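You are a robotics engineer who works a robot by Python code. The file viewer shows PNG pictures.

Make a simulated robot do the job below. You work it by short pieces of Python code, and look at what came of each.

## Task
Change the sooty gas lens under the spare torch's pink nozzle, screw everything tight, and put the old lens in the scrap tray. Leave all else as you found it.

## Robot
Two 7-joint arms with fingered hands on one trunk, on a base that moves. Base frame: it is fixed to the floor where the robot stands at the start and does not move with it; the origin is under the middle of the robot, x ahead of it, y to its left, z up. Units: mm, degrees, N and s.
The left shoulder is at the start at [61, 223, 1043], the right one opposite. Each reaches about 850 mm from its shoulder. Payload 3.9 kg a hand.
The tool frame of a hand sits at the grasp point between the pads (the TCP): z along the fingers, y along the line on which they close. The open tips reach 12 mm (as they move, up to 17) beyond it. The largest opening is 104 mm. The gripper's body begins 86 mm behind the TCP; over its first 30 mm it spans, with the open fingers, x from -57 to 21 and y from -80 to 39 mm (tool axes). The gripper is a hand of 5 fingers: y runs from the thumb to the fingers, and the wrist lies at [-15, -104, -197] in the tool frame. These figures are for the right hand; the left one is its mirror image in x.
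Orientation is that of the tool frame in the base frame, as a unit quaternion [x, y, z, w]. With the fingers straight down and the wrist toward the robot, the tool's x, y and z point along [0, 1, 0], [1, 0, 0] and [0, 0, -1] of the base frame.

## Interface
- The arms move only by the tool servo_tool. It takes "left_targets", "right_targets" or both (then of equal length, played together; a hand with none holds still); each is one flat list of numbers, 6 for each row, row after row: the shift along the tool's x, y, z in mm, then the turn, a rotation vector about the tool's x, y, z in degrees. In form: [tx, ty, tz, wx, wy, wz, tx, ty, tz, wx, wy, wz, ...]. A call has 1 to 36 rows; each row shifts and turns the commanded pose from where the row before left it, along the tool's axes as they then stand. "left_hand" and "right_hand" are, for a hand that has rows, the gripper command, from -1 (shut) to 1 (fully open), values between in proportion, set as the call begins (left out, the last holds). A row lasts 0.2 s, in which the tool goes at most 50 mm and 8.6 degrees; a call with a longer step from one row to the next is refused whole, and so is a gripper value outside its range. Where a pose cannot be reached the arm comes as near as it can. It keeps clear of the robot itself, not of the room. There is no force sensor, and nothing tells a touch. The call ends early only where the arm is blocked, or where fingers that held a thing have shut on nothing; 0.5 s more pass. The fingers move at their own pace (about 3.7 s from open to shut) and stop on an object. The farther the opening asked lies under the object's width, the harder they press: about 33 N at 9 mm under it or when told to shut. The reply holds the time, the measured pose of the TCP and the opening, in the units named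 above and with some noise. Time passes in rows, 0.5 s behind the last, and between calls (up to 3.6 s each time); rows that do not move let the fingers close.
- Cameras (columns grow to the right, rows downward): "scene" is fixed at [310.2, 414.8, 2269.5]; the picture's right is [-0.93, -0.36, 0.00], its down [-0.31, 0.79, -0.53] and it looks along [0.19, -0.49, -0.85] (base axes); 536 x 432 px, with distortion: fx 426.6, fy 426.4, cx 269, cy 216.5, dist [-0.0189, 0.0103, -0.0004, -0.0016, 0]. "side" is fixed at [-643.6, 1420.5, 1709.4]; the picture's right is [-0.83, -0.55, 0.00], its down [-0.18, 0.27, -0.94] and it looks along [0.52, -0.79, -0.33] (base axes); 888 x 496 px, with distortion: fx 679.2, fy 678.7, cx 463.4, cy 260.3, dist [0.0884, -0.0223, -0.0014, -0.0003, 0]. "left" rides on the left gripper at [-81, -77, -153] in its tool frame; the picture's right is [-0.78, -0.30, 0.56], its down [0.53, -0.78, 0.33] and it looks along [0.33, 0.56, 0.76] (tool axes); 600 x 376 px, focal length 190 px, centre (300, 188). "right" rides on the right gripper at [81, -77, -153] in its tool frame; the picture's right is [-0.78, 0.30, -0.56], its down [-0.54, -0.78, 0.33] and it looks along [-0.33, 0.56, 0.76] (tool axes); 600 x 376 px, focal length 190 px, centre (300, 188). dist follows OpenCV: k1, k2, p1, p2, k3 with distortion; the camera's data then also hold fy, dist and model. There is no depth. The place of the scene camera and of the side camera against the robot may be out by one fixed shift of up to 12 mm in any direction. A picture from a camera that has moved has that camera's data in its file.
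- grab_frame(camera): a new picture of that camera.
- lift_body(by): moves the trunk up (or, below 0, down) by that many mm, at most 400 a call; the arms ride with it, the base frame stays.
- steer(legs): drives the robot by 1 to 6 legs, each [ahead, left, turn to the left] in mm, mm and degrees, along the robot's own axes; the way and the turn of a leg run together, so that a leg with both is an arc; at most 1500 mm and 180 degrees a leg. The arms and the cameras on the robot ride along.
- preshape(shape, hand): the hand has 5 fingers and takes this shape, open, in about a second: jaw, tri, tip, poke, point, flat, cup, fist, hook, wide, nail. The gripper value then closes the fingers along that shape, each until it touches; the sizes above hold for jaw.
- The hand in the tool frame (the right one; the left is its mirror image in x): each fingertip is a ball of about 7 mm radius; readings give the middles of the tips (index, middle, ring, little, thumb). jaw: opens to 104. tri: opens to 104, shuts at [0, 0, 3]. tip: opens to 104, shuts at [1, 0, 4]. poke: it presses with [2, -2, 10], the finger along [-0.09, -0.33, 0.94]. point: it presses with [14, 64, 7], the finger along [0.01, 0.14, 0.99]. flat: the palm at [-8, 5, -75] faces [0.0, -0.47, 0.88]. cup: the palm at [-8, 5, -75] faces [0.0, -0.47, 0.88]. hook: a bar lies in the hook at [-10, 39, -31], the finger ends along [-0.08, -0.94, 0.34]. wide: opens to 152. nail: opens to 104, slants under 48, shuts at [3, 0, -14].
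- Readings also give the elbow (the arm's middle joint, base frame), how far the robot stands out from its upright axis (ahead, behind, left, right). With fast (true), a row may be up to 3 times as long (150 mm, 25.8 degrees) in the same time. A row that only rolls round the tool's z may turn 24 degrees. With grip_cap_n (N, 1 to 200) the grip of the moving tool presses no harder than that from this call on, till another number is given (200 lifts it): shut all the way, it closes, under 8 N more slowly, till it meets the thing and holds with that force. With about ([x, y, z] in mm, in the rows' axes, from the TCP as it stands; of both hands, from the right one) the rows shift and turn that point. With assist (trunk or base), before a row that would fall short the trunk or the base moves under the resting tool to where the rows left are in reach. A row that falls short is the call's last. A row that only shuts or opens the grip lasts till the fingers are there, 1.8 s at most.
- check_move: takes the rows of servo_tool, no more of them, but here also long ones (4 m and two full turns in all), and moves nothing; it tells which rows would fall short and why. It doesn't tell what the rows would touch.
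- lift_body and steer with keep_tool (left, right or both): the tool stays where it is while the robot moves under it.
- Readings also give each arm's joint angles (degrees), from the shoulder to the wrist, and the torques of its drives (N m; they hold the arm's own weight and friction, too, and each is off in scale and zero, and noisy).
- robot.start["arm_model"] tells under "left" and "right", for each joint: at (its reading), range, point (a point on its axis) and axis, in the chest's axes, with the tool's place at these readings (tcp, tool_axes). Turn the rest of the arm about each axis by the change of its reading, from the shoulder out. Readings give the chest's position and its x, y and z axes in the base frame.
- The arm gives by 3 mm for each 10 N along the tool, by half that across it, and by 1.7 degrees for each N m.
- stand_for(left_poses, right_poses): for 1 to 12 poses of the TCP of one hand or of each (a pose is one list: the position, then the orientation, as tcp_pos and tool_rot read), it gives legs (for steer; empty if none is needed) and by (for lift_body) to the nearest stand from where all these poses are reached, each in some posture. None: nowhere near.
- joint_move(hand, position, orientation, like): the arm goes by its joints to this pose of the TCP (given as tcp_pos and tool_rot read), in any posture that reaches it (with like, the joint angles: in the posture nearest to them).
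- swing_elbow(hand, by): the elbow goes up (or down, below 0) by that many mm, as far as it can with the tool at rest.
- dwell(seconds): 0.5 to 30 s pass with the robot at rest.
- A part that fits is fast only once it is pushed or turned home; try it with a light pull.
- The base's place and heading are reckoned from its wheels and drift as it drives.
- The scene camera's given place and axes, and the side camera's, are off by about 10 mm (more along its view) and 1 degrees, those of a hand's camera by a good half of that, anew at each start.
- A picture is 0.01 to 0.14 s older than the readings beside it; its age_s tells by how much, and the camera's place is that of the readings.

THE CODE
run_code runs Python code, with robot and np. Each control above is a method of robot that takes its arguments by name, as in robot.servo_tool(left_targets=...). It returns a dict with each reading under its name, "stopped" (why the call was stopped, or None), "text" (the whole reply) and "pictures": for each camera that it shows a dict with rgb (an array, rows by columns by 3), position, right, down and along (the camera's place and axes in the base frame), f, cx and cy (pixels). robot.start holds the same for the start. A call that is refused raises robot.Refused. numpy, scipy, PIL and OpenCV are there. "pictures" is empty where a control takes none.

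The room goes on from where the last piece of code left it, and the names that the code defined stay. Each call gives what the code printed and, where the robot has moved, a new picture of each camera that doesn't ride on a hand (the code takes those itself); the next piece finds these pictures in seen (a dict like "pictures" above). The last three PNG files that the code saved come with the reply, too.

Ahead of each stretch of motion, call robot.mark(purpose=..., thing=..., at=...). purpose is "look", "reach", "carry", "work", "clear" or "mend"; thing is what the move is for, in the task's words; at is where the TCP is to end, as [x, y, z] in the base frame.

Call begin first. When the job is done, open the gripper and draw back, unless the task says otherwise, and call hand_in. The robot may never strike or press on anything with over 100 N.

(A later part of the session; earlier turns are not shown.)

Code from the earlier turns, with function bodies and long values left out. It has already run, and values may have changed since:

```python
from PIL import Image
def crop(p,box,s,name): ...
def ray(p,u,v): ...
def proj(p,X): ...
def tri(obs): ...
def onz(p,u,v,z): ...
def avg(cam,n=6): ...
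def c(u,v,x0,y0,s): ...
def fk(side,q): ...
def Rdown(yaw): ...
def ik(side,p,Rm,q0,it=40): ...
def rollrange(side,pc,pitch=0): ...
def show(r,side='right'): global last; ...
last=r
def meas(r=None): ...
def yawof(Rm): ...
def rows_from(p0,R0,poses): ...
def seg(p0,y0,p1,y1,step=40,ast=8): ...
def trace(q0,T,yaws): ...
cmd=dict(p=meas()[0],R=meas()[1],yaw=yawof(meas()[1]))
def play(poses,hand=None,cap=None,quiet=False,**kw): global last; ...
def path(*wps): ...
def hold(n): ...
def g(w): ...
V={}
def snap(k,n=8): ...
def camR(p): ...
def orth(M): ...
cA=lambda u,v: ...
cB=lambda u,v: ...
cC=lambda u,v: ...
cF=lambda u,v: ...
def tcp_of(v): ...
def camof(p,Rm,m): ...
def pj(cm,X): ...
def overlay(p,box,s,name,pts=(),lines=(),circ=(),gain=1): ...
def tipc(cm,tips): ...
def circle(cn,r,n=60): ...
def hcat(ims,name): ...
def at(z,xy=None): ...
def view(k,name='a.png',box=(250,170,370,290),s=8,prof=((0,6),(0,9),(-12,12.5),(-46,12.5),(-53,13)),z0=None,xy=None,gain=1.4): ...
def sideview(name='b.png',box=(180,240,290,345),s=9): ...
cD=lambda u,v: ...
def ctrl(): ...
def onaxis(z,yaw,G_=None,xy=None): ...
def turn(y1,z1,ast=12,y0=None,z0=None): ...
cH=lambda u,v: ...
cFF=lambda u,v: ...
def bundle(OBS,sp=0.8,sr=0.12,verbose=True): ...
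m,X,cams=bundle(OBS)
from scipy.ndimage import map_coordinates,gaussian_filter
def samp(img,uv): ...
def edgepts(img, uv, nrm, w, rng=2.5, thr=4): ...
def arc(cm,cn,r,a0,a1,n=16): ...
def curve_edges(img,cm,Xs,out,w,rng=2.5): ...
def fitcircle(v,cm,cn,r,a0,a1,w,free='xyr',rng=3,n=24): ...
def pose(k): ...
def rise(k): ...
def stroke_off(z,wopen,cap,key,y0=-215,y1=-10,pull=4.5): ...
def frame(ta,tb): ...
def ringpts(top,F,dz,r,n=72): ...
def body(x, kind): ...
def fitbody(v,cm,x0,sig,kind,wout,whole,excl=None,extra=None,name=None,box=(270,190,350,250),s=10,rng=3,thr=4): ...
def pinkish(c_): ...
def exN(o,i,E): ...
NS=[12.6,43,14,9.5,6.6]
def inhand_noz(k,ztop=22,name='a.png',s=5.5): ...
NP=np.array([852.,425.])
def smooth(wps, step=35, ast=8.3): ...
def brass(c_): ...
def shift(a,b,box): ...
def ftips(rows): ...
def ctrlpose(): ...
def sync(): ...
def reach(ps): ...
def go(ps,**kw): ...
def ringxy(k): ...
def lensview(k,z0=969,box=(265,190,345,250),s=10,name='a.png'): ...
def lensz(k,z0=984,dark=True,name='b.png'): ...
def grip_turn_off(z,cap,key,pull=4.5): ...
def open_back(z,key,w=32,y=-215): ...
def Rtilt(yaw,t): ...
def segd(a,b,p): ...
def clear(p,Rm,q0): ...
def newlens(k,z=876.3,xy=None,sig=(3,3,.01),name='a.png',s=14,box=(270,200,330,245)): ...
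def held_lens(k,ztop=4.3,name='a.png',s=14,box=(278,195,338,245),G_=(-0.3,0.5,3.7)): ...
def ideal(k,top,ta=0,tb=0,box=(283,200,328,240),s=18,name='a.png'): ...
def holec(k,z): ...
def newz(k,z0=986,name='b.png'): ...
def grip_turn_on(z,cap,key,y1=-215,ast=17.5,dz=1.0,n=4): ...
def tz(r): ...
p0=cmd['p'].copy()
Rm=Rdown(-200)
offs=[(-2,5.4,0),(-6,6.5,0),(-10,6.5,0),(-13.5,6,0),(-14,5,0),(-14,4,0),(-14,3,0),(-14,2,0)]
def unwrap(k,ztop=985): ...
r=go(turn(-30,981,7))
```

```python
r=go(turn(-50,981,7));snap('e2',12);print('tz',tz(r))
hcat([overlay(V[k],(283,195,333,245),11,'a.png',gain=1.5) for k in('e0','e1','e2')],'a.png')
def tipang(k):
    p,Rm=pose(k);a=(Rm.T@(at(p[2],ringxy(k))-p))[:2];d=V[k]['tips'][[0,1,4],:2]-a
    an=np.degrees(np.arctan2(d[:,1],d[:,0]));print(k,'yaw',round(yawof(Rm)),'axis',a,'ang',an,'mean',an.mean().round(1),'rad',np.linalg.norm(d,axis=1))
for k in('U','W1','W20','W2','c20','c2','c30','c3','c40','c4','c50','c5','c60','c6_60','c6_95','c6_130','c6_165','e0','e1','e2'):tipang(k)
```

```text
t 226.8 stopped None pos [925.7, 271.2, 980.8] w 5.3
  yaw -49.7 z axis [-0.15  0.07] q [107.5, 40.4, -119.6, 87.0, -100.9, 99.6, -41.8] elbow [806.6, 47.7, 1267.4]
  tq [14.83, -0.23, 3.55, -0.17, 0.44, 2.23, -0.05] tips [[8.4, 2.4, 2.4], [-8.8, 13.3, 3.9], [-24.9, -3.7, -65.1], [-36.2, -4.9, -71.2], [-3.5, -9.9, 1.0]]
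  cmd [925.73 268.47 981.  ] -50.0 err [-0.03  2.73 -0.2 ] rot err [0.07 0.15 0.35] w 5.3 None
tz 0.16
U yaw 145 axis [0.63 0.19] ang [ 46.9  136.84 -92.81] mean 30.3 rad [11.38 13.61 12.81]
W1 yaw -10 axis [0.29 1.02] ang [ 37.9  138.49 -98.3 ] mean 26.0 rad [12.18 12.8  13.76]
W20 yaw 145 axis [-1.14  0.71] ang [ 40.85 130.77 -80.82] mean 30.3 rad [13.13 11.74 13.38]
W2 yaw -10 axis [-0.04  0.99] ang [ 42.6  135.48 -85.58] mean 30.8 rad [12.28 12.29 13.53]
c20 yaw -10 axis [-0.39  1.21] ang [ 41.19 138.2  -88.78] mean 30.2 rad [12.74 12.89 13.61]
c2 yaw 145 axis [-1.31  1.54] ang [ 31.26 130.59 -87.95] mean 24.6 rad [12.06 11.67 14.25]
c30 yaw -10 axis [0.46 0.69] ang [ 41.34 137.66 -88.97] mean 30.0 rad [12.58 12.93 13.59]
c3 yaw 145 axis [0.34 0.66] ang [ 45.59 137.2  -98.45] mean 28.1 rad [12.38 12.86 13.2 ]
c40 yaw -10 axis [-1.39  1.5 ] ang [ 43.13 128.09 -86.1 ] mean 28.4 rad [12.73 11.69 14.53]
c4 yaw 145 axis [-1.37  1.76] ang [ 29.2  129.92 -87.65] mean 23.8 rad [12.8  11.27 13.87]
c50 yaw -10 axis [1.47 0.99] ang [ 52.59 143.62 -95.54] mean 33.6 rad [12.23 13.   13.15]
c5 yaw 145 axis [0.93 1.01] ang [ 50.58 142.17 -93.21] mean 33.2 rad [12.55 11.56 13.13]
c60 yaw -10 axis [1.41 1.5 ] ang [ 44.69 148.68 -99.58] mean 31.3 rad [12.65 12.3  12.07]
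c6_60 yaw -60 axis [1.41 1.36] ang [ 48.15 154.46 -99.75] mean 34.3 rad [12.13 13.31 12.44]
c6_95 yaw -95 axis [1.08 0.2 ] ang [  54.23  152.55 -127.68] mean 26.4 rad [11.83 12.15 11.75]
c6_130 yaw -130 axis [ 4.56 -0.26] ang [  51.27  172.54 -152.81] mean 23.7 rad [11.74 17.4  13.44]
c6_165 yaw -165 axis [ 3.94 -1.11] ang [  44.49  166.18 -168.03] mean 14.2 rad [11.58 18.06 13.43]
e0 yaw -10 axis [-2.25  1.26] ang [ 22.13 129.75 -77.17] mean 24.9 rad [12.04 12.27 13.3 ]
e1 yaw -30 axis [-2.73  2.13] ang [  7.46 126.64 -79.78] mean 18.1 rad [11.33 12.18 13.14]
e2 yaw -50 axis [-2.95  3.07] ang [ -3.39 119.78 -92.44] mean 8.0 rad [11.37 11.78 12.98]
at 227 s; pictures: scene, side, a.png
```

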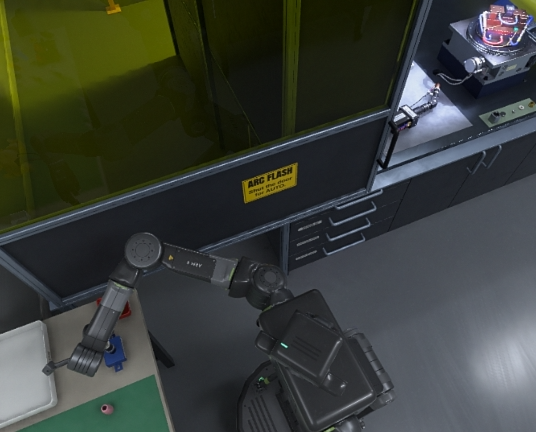

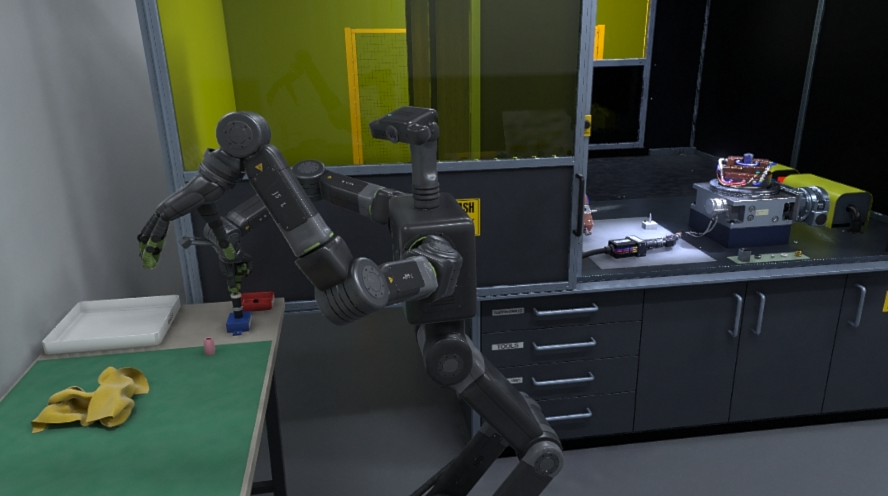

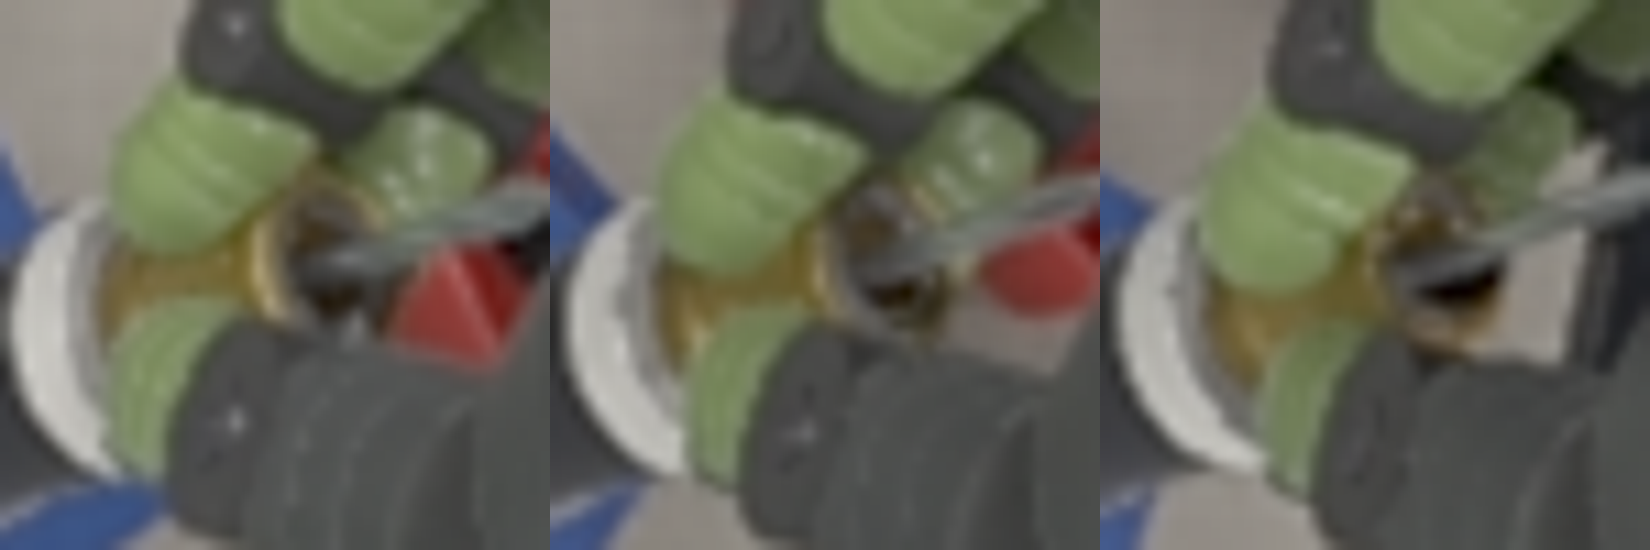

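```python
r=go(turn(-60,981,5));snap('e3',6);print('tz',tz(r));tipang('e3')
robot.mark(purpose='clear',thing='new gas lens',at=[926,268,1040])
r=play(hold(6),hand=g(44));snap('e4');sync();lensview('e4');newz('e4')
ps=smooth([(onaxis(1030,-60),-58),([905,320,1050],-38),([860,408,1005],-12),(at(940,NP),-10),(at(922,NP),-10)],30)
q=last['right_joint angles']
for p,Rm in ps:
    q,d=clear(p,Rm,q);print(p,round(yawof(Rm)),d['fore_tip'],d['wrist_tip'],'tip in tool',(Rm.T@(at(1015)-p)).round(0))
print(reach(ps))
```

```text
t 227.6 stopped None pos [926.6, 272.9, 979.1] w 6.5
  yaw -59.9 z axis [0.3 0.2] q [105.9, 38.0, -118.5, 81.6, -96.9, 103.0, -35.4] elbow [807.0, 67.1, 1261.1]
  tq [15.2, -0.38, 3.6, -0.46, 0.48, 2.26, -0.06] tips [[8.1, 2.0, 3.1], [-12.1, 11.4, 4.0], [-24.9, -3.7, -65.1], [-36.2, -4.9, -71.2], [1.7, -9.3, 1.6]]
  cmd [925.89 268.42 981.  ] -60.0 err [ 0.71  4.48 -1.9 ] rot err [ 0.2  -0.3   0.13] w 6.5 None
tz 0.12
e3 yaw -60 axis [-3.04  3.46] ang [ -7.46 138.77 -69.63] mean 20.6 rad [11.23 12.05 13.61]
t 230.0 stopped None pos [925.1, 269.4, 979.2] w 43.4
  yaw -60.1 z axis [0.22 0.06] q [105.9, 38.1, -118.5, 81.6, -96.7, 103.2, -35.4] elbow [809.3, 65.0, 1260.9]
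  tq [16.98, -1.55, 4.87, -0.94, -0.48, 0.63, 0.06] tips [[8.2, 29.0, 4.0], [-8.1, 28.4, 4.3], [-25.2, -7.3, -55.4], [-35.7, -8.4, -62.0], [-0.4, -30.3, 3.4]]
  cmd [925.89 268.42 981.  ] -60.0 err [-0.79  0.98 -1.8 ] rot err [ 0.06 -0.22 -0.09] w 43.4 None
sync dp [ 0.17 -0.33  0.06] yaw -60.03 tilt [-0.    0.01]
e4 axis [925.86 267.89] axis in tool [-0.05  2.03] z 979.91
e4 lens top 984.7 +- 0.19 [11.87 16.    4.04]
[ 926.02  268.18 1010.25] -59 168 76 tip in tool [-1.  0. -5.]
[ 924.14  272.91 1036.86] -56 193 102 tip in tool [-2.  5. 22.]
[ 916.05  293.48 1045.92] -47 209 118 tip in tool [-11.  26.  31.]
[ 906.77  315.97 1049.87] -39 220 131 tip in tool [-26.  45.  35.]
[ 895.38  340.13 1046.94] -31 227 141 tip in tool [-46.  63.  32.]
[ 882.72  364.71 1037.82] -24 229 149 tip in tool [-72.  78.  23.]
[ 870.54  387.71 1024.66] -17 228 155 tip in tool [-99.  87.  10.]
[ 860.29  407.4  1005.94] -12 222 159 tip in tool [-123.   93.   -9.]
[855.02 418.53 979.59] -11 209 155 tip in tool [-135.   97.  -35.]
[852.3  424.36 951.16] -10 194 150 tip in tool [-142.   99.  -64.]
[852. 425. 922.] -10 179 144 tip in tool [-142.  100.  -93.]
every row is in reach
at 230 s; pictures: scene, side, a.png, b.png
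```

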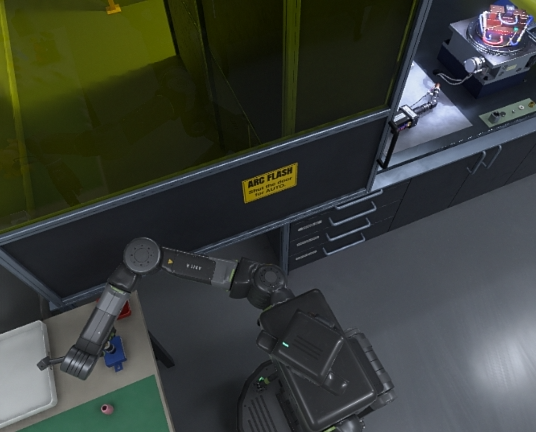

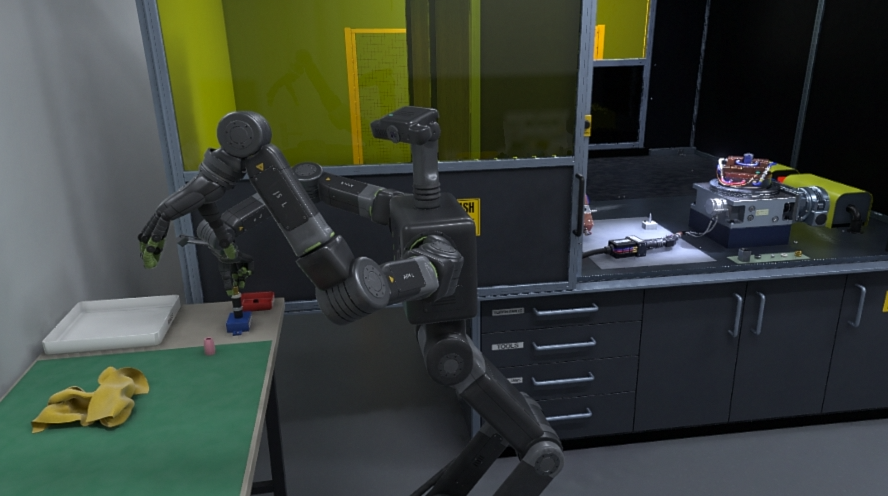

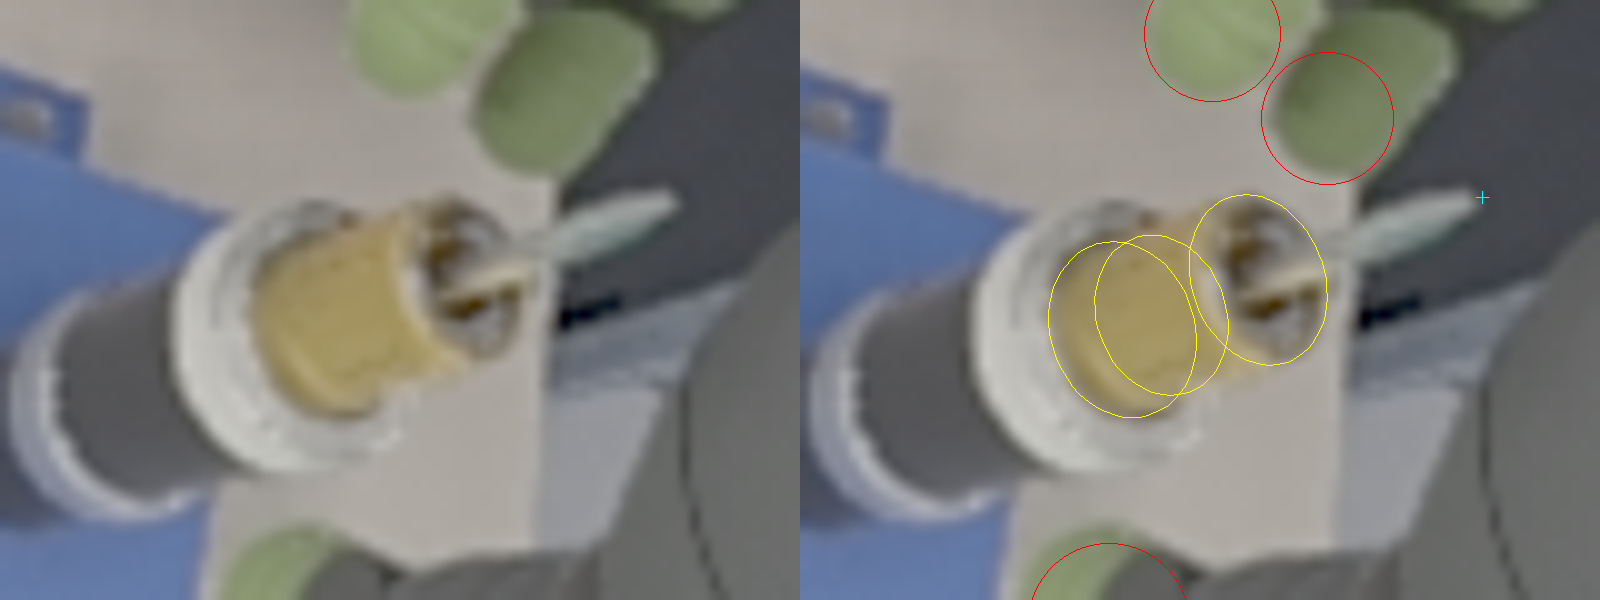

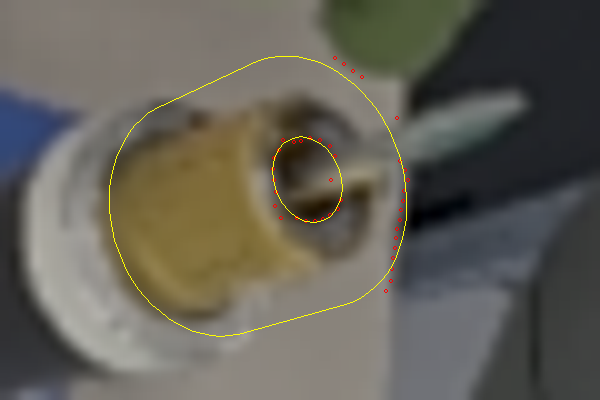

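```python
robot.mark(purpose='work',thing='new gas lens',at=[926,269,981])
G=np.array([-1.5,0.8,0])
def tipang(k):
    p,Rm=pose(k);a=(Rm.T@(at(p[2],ringxy(k))-p))[:2];d=V[k]['tips'][[0,1,4],:2]-a
    an=np.degrees(np.arctan2(d[:,1],d[:,0]));print(k,'yaw',round(yawof(Rm)),'axis',a,'ang',an,'mean',an.mean().round(1),'rad',np.linalg.norm(d,axis=1),'x',V[k]['tips'][[0,1,4],0]);return an,np.linalg.norm(d,axis=1)
r=play([(onaxis(981.5,-60),Rdown(-60))]*8,hand=-1,cap=20,quiet=True);snap('f0',4);tipang('f0');print('tz',tz(r))
ks=['f0']
for y in(-85,-105,-125,-145):
    r=go(turn(y,981.5,7),quiet=True);k='f%d'%-y;snap(k,4);ks.append(k);an,rad=tipang(k);print('   tz',tz(r),r['right_joint torques'][4:])
    if r['stopped'] or an[2]<-112 or an[0]<-15 or rad.max()>15.5:break
hcat([overlay(V[k],(283,195,333,245),7,'a.png',gain=1.5) for k in ks],'a.png');sync()
```

```text
cmd [926.4  268.94 981.5 ] -60.0 err [-0.9   0.16 -2.5 ] rot err [-0.05 -0.25 -0.09] w 6.3 None
f0 yaw -60 axis [-0.3   1.52] ang [ 38.82 138.2  -81.47] mean 31.9 rad [11.93 11.67 13.47] x [ 9.  -9.   1.7]
tz 0.01
  cmd [926.92 268.43 981.5 ] -85.0 err [ 0.78  0.27 -1.  ] rot err [-0.35  0.1   0.04] w 6.3 None
f85 yaw -85 axis [-1.88  2.5 ] ang [ 22.95 133.01 -98.97] mean 19.0 rad [11.27 11.76 12.96] x [ 8.5 -9.9 -3.9]
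   tz 0.02 [-0.27, 1.42, 0.07]
  cmd [927.16 267.88 981.5 ] -105.0 err [-0.66  1.22 -0.8 ] rot err [-0.31  0.27 -0.06] w 4.7 None
f105 yaw -105 axis [-0.04  1.59] ang [  40.63  126.7  -108.44] mean 19.6 rad [11.38 11.99 13.48] x [ 8.6 -7.2 -4.3]
   tz 0.18 [-0.39, 0.52, 0.24]
  cmd [927.19 267.29 981.5 ] -125.0 err [-0.19 -3.79 -0.2 ] rot err [-0.22  0.07 -0.28] w 4.7 None
f125 yaw -125 axis [-2.65 -2.26] ang [ 41.93 131.3   17.15] mean 63.5 rad [14.46 12.19 13.77] x [  8.1 -10.7  10.5]
   tz 0.2 [0.19, -1.12, 0.06]
  cmd [927.02 266.73 981.5 ] -145.0 err [-2.42 -2.73  1.6 ] rot err [-0.26  0.   -0.03] w 0.8 None
f145 yaw -145 axis [-1.59 -2.71] ang [ 42.76 116.37  18.33] mean 59.2 rad [16.06 12.39 14.01] x [10.2 -7.1 11.7]
   tz 0.06 [-0.17, -1.4, -0.07]
sync dp [ 0.33  0.41 -0.18] yaw -145.04 tilt [0. 0.]
at 237 s; pictures: scene, side, a.png
```

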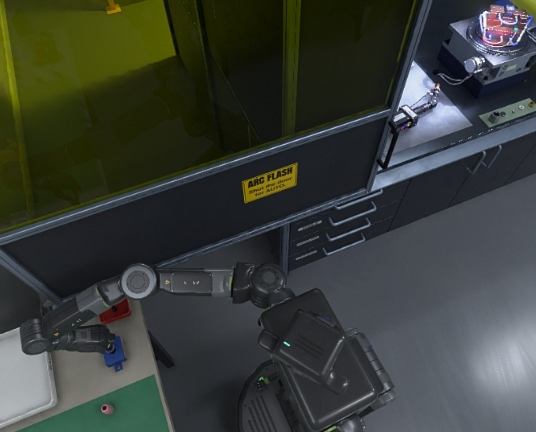

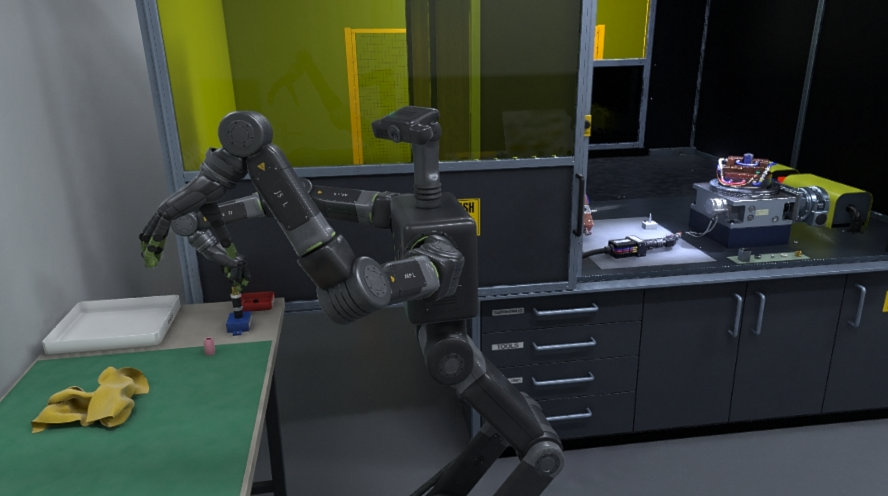

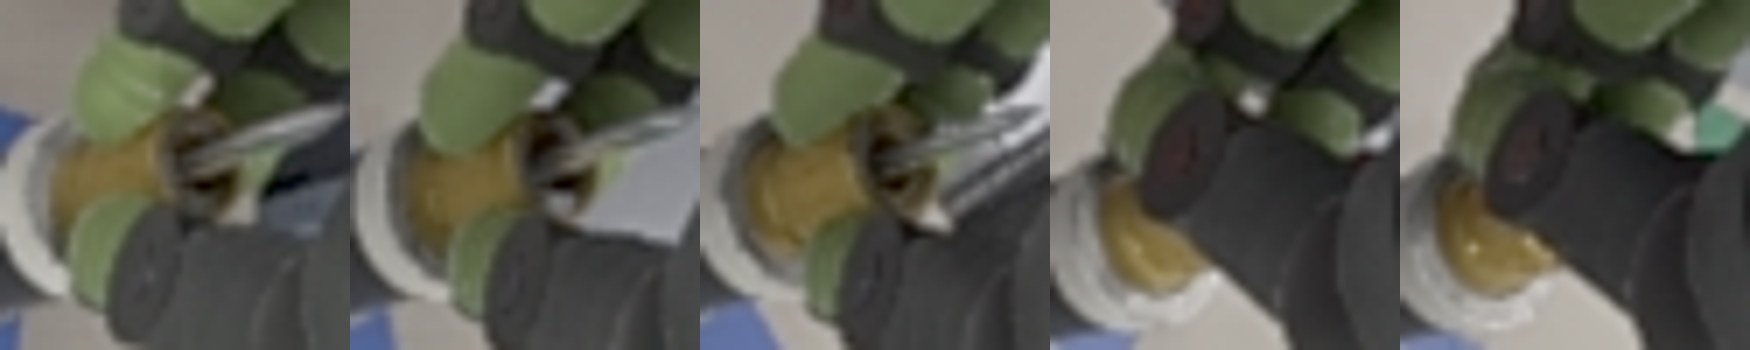

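```python
robot.mark(purpose='mend',thing='new gas lens',at=[929,248,985])
p0=cmd['p'].copy();Rm=Rdown(-145)
offs=[(0.5,3.5,0),(1,6,0),(3,8.5,-1),(7,10.5,-2.5),(11,11.5,-4),(15,12,-5),(19,12,-5)]
r=go([(p0+Rm@np.array(o,float),Rm) for o in offs],cap=3);snap('g0',4);print('tz',tz(r))
lensview('g0',box=(250,180,350,265),s=8,name='b.png')
robot.mark(purpose='clear',thing='new gas lens',at=[928,250,1040])
r=play(hold(7),hand=g(44),cap=15);snap('g1');sync()
lensview('g1',box=(250,180,350,265),s=8)
```

```text
t 238.9 stopped None pos [929.5, 243.7, 985.9] w 0.0
  yaw -144.9 z axis [ 0.1  -0.05] q [99.8, 33.7, -118.8, 44.4, -56.5, 114.0, 18.3] elbow [806.1, 91.2, 1236.8]
  tq [18.27, -0.89, 3.92, -1.52, 0.16, 0.63, 0.08] tips [[9.5, 5.4, 4.5], [-8.9, 3.6, 3.3], [-24.8, -5.6, -60.6], [-37.1, -6.6, -66.6], [1.3, -6.2, 2.0]]
  cmd [928.42 244.69 986.32] -145.0 err [ 1.08 -0.99 -0.42] rot err [-0.05 -0.1   0.08] w 0.0 None
tz 0.04
g0 axis [926.07 265.8 ] axis in tool [-19.94 -10.8 ] z 985.82
t 241.3 stopped None pos [929.3, 243.4, 985.8] w 44.5
  yaw -144.9 z axis [ 0.1  -0.05] q [99.8, 33.8, -118.8, 44.6, -56.5, 114.0, 18.4] elbow [806.1, 91.2, 1236.8]
  tq [17.77, -1.63, 3.24, -1.34, 0.15, 0.71, 0.07] tips [[8.3, 28.7, 3.7], [-7.5, 29.6, 3.8], [-24.8, -7.1, -55.8], [-36.0, -7.9, -61.2], [-0.3, -29.7, 3.2]]
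  cmd [928.42 244.69 986.32] -145.0 err [ 0.88 -1.29 -0.52] rot err [-0.05 -0.1   0.08] w 44.5 None
sync dp [-0.07 -0.01 -0.38] yaw -144.99 tilt [-0.   -0.01]
g1 axis [930.08 267.59] axis in tool [-19.22 -15.41] z 985.7
at 241 s; pictures: scene, side, b.png, a.png
```

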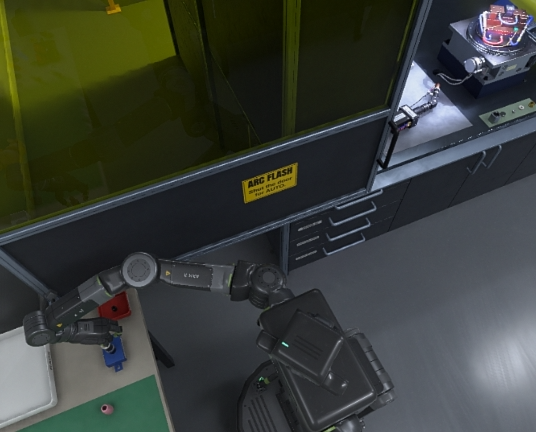

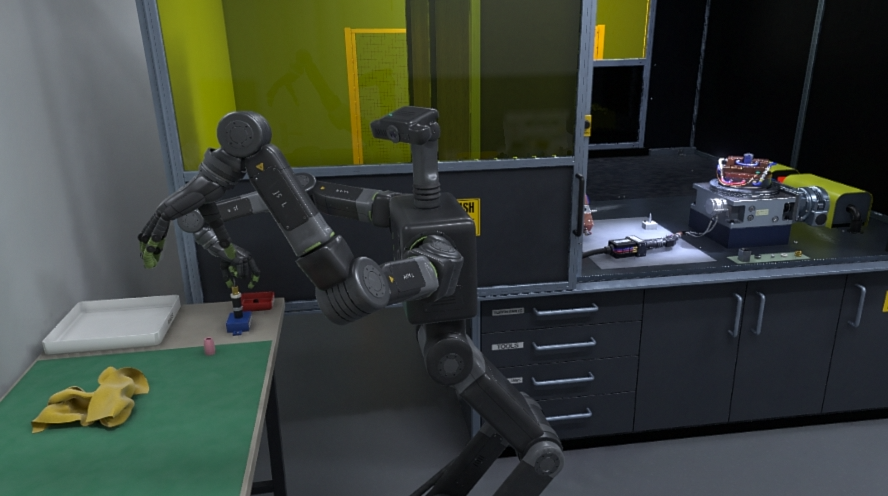

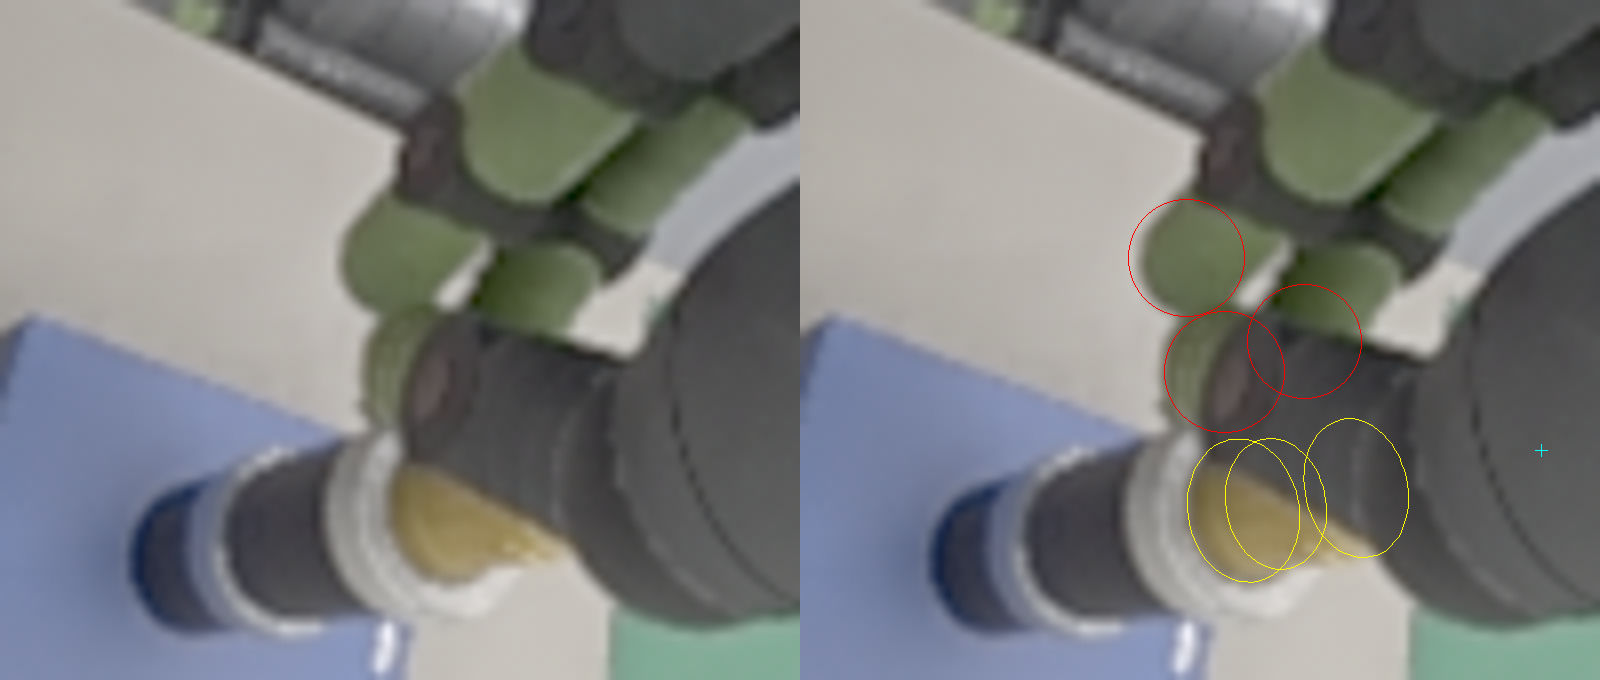

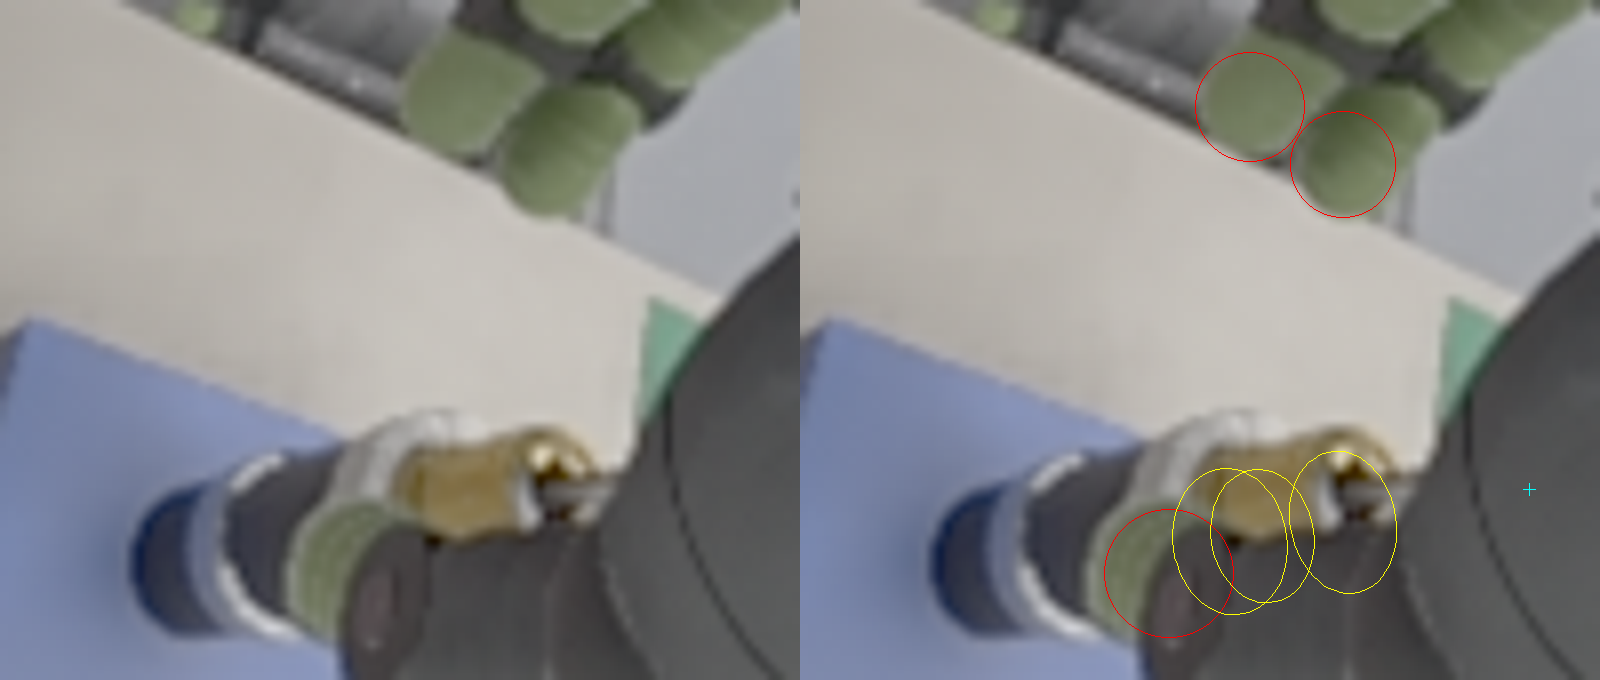

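```python
G=np.array([-0.7,0.7,0])
robot.mark(purpose='mend',thing='new gas lens',at=[925,268,981])
r=go(seg(cmd['p'],-145,onaxis(982,-121),-121,10)+turn(-10,981.5,19,y0=-121,z0=982),hand=g(34));snap('h0',12);sync()
hcat([newz('c5o'),newz('d1'),newz('h0')],'b.png');lensview('h0')
```

```text
t 243.7 stopped None pos [923.8, 267.0, 980.9] w 33.8
  yaw -9.8 z axis [-0.16  0.01] q [112.9, 51.7, -123.9, 103.9, -116.9, 81.8, -69.2] elbow [807.8, -19.4, 1272.0]
  tq [14.25, -3.13, 5.67, -0.68, -0.63, 0.15, 0.08] tips [[8.4, 24.6, 4.6], [-8.0, 24.7, 3.7], [-24.8, -7.1, -55.8], [-35.7, -7.8, -61.0], [-0.6, -24.8, 3.8]]
  cmd [924.93 268.31 981.5 ] -10.0 err [-1.13 -1.31 -0.6 ] rot err [0.01 0.16 0.18] w 33.8 None
sync dp [-0.73 -0.02  0.96] yaw -10.0 tilt [-0.04  0.01]
c5o lens top 985.34 +- 0.19 [ 8.41 16.    4.1 ]
d1 lens top 984.73 +- 0.17 [ 8.09 16.    4.02]
h0 lens top 984.7 +- 0.17 [ 8.29 16.    3.99]
h0 axis [925.46 267.45] axis in tool [0.42 1.73] z 980.43
at 244 s; pictures: scene, side, b.png, a.png
```

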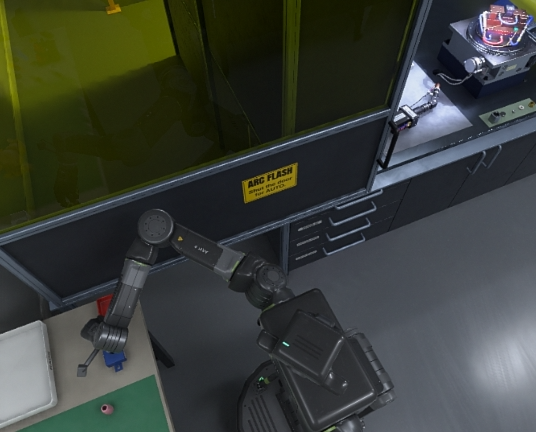

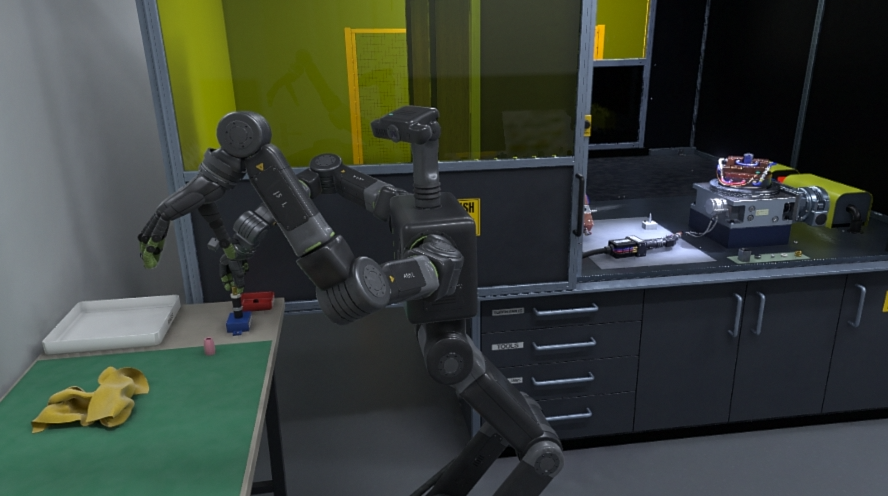

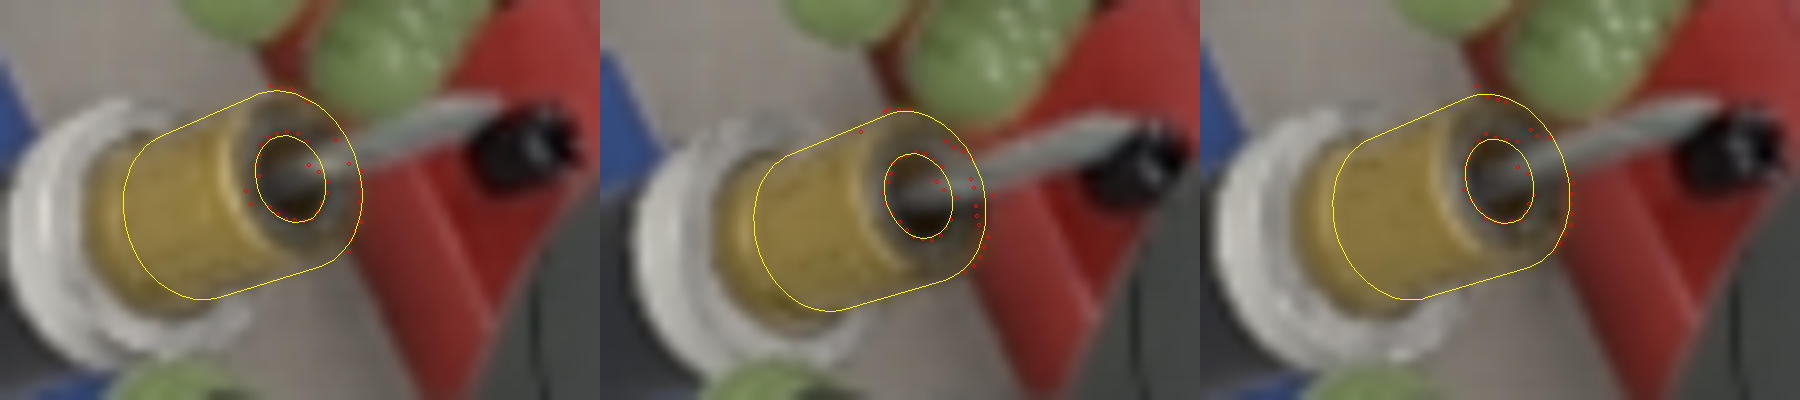

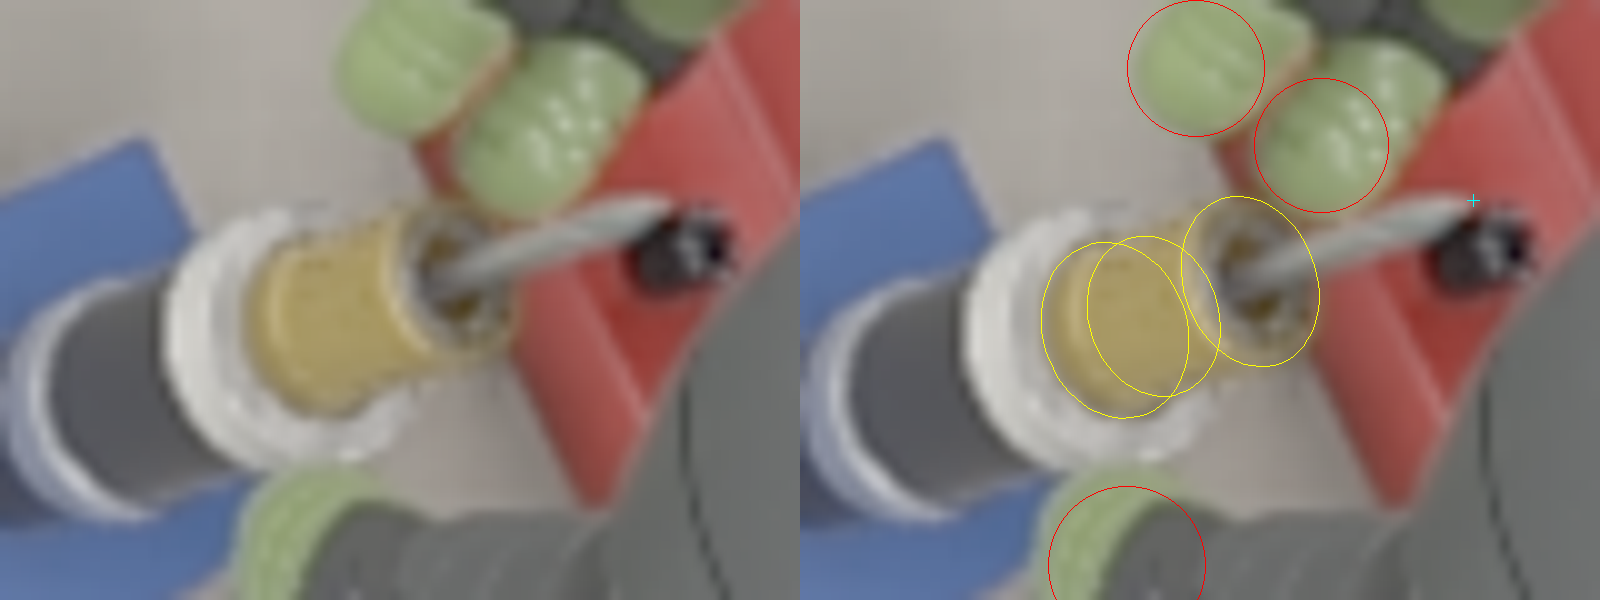

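```python
robot.mark(purpose='work',thing='new gas lens',at=[926,268,981])
r=play([(onaxis(982,-10),Rdown(-10))]*6,hand=-1,cap=17,quiet=True);snap('i0',4);tipang('i0');print('tz',tz(r))
r=go(turn(-45,981.5,7),quiet=True);snap('i1',4);tipang('i1');print('tz',tz(r))
robot.mark(purpose='clear',thing='new gas lens',at=[926,268,1040])
r=play(hold(5),hand=g(44),cap=15,quiet=True);snap('i2',4);sync()
hcat([overlay(V[k],(275,190,340,250),8,'a.png',gain=1.5) for k in('i0','i1','i2')],'a.png')
```

```text
cmd [924.93 268.31 982.  ] -10.0 err [ 1.07 -0.81 -2.3 ] rot err [-0.16  0.01  0.02] w 8.4 None
i0 yaw -10 axis [0.43 0.59] ang [ 44.41 136.56 -88.34] mean 30.9 rad [11.15 13.68 12.7 ] x [ 8.4 -9.5  0.8]
tz 0.06
  cmd [925.5  268.49 981.5 ] -45.0 err [ 1.3   2.11 -2.3 ] rot err [-0.26  0.02  0.18] w 8.2 None
i1 yaw -45 axis [-0.64  0.63] ang [ 33.46 133.42 -99.8 ] mean 22.4 rad [11.55 12.9  12.72] x [ 9.  -9.5 -2.8]
tz 0.07
  cmd [925.5  268.49 981.5 ] -45.0 err [ 1.4   2.31 -1.9 ] rot err [-0.11 -0.04  0.18] w 43.7 None
sync dp [ 0.53 -0.04 -0.5 ] yaw -44.99 tilt [ 0.01 -0.  ]
at 249 s; pictures: scene, side, a.png
```

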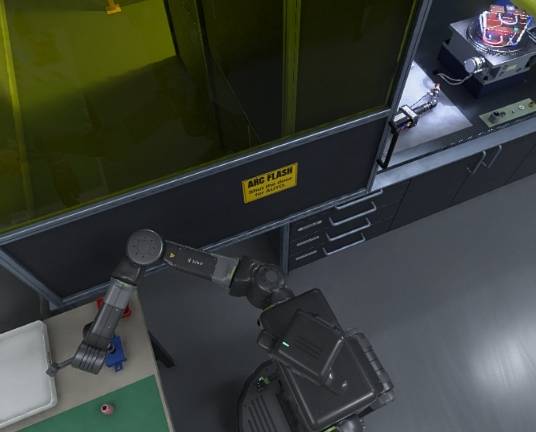

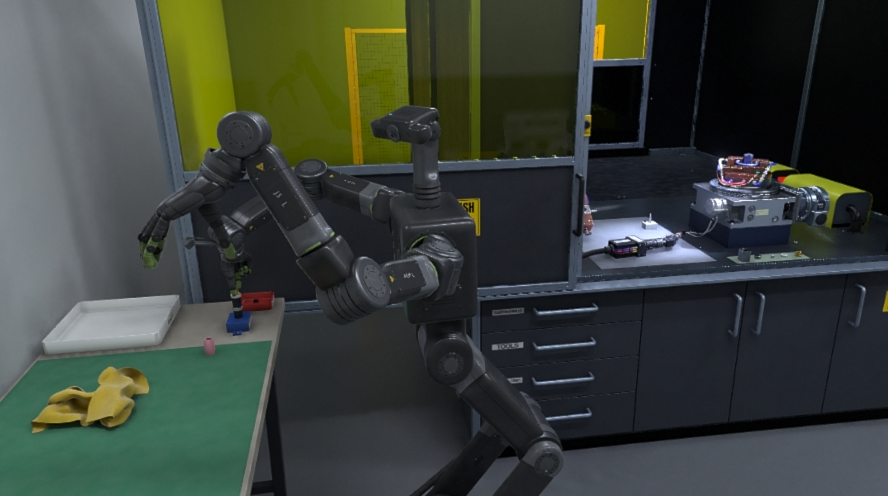

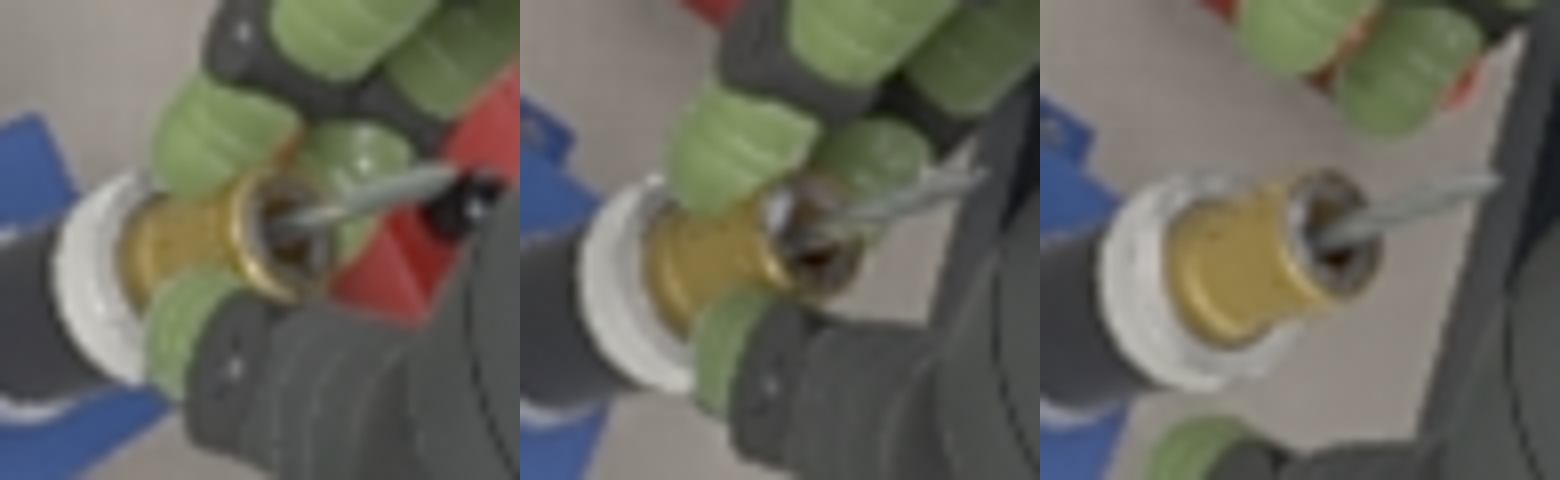

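```python
robot.mark(purpose='reach',thing='pink nozzle',at=[852,425,883])
ps=smooth([(onaxis(1028,-45),-44),([905,320,1046],-28),([860,408,1005],-11),(at(945,NP),-10),(at(920,NP),-10)],30)+seg(at(920,NP),-10,at(883,NP),-10,13)
r=go(ps,hand=g(46));snap('j0');sync()
p,Rm=pose('j0');cm=camof(p,Rm,m)
x,sd,im=fitbody(V['j0'],cm,[*NP,905,0,0]+NS,[4,4,.01,0,0,0,0,0,0,.3],'nozzle',(-1,1.3,-.3),(1,-.8,0),exN,name='a.png',box=(270,180,360,260),s=9)
print(x,p,Rm.T@(x[:3]-p))
```

```text
t 253.1 stopped None pos [852.5, 426.8, 880.1] w 46.0
  yaw -10.0 z axis [-0.03 -0.32] q [94.9, 21.2, -119.5, 80.4, -115.7, 80.6, -57.2] elbow [778.3, 158.1, 1215.1]
  tq [18.62, 0.46, 4.11, -0.48, -0.74, 0.35, 0.04] tips [[8.9, 29.6, 3.8], [-7.4, 30.2, 3.2], [-24.4, -6.9, -56.8], [-36.2, -8.0, -61.9], [0.4, -30.9, 3.3]]
  cmd [852. 425. 883.] -10.0 err [ 0.5  1.8 -2.9] rot err [-0.32  0.03  0.02] w 46.0 None
sync dp [-0.12 -0.55 -0.28] yaw -10.0 tilt [0.01 0.  ]
[851.89 424.8  905.     0.     0.    12.6   43.    14.     9.5    6.58] [852.59 426.02 880.21] [ -1.43  -0.44 -24.79]
at 253 s; pictures: scene, side, a.png
```

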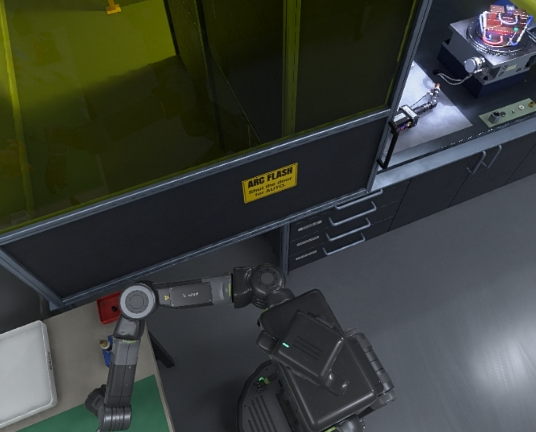

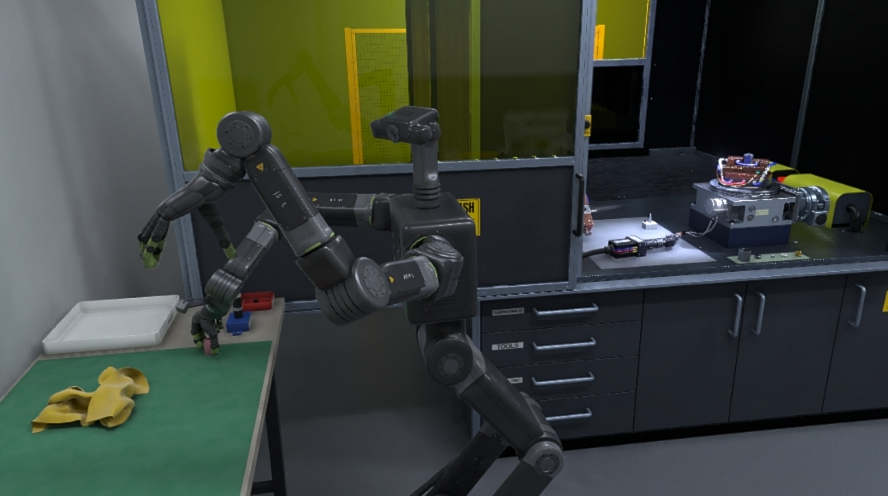

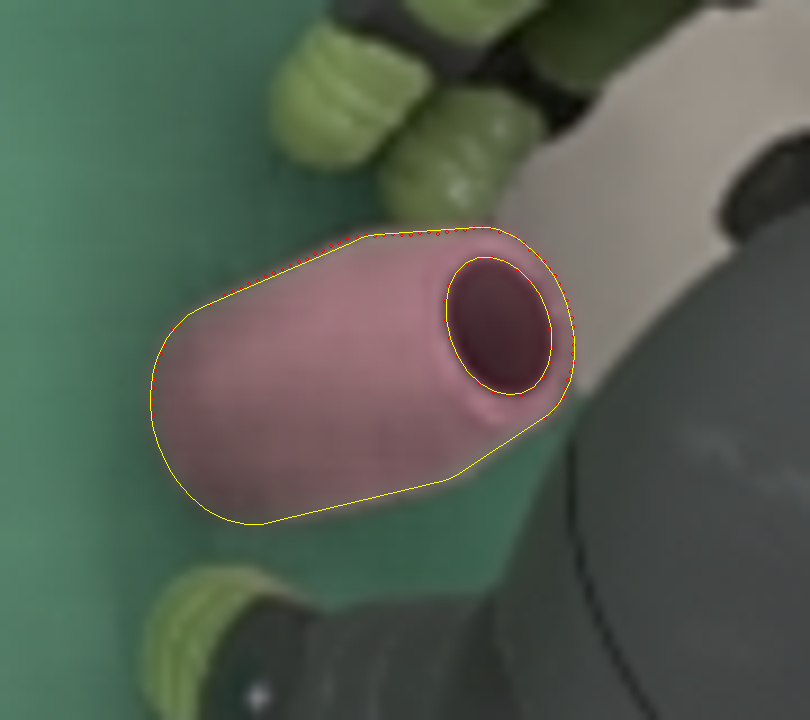

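```python
p1=cmd['p']+[-0.9,-0.8,1.5]
r=play([(p1,Rdown(-10))]*7,hand=-1,cap=12);snap('j1');sync()
x,b,im1=inhand_noz('j1',s=9)
assert 13<r['right_gripper_width']<25 and np.abs(x[3:5]).max()<6
robot.mark(purpose='carry',thing='pink nozzle',at=[925,268,986])
G=np.array([-0.5,0.7,0]);p0=cmd['p'].copy()
ps=seg(p0,-10,p0+[0,0,16],-10,8);save=dict(cmd);cmd['p']=ps[-1][0]
ps+=smooth([([857,414,985],-10),([895,335,1050],-10),(onaxis(1050,-10),-10)],30)+seg(onaxis(1050,-10),-10,onaxis(1041,-10),-10,9);cmd.update(save)
r=go(ps);snap('j2');sync()
x,b,im2=inhand_noz('j2',s=9);a=ringxy('j2');p=pose('j2')[0];print('axis',a,'bottom',p+b,'top',x[:3])
hcat([im1,im2],'a.png');overlay(V['j2'],(230,180,350,260),10,'b.png',gain=1.3)
```

```text
t 255.0 stopped None pos [852.1, 424.5, 883.0] w 20.0
  yaw -10.0 z axis [-0.03 -0.32] q [95.2, 21.4, -119.5, 80.9, -115.6, 80.8, -57.1] elbow [779.2, 155.9, 1212.4]
  tq [17.77, -0.59, 4.7, -0.76, -0.7, 0.5, 0.09] tips [[9.0, 14.1, 4.2], [-8.7, 15.0, 4.3], [-25.0, -7.3, -58.4], [-36.3, -8.0, -64.0], [-0.4, -19.6, 2.6]]
  cmd [850.98 423.65 884.22] -10.0 err [ 1.12  0.85 -1.22] rot err [-0.32  0.03  0.02] w 20.0 None
sync dp [ 0.1   0.44 -0.08] yaw -10.01 tilt [ 0.01 -0.  ]
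j1 top-tcp [-0.16 -1.34 22.26] bottom-tcp [ -0.34  -0.98 -20.74] tilt [ 0.24 -0.49] sd [0.36 0.55 0.62 0.34 0.4 ]
t 258.2 stopped None pos [925.9, 267.1, 1040.5] w 18.6
  yaw -10.0 z axis [-0.03 -0.32] q [118.5, 52.3, -120.2, 103.2, -112.1, 87.5, -75.0] elbow [803.9, -28.4, 1291.8]
  tq [13.67, -4.38, 6.25, -1.14, -0.81, 0.14, -0.02] tips [[9.0, 14.1, 4.2], [-9.1, 16.0, 4.5], [-24.6, -4.8, -66.2], [-37.9, -6.1, -70.7], [0.3, -18.8, 2.4]]
  cmd [ 924.9   268.11 1041.  ] -10.0 err [ 1.   -1.01 -0.5 ] rot err [-0.32  0.03  0.02] w 18.6 None
sync dp [-0.01  0.17  0.04] yaw -10.01 tilt [-0.   -0.01]
j2 top-tcp [-2.58  1.19 26.58] bottom-tcp [ -1.74   1.24 -16.41] tilt [-1.12 -0.07] sd [0.51 0.72 0.84 0.38 0.51]
axis [925.79 267.39] bottom [ 924.15  268.85 1024.1 ] top [ 923.31  268.79 1067.1 ]
at 258 s; pictures: scene, side, a.png, b.png
```

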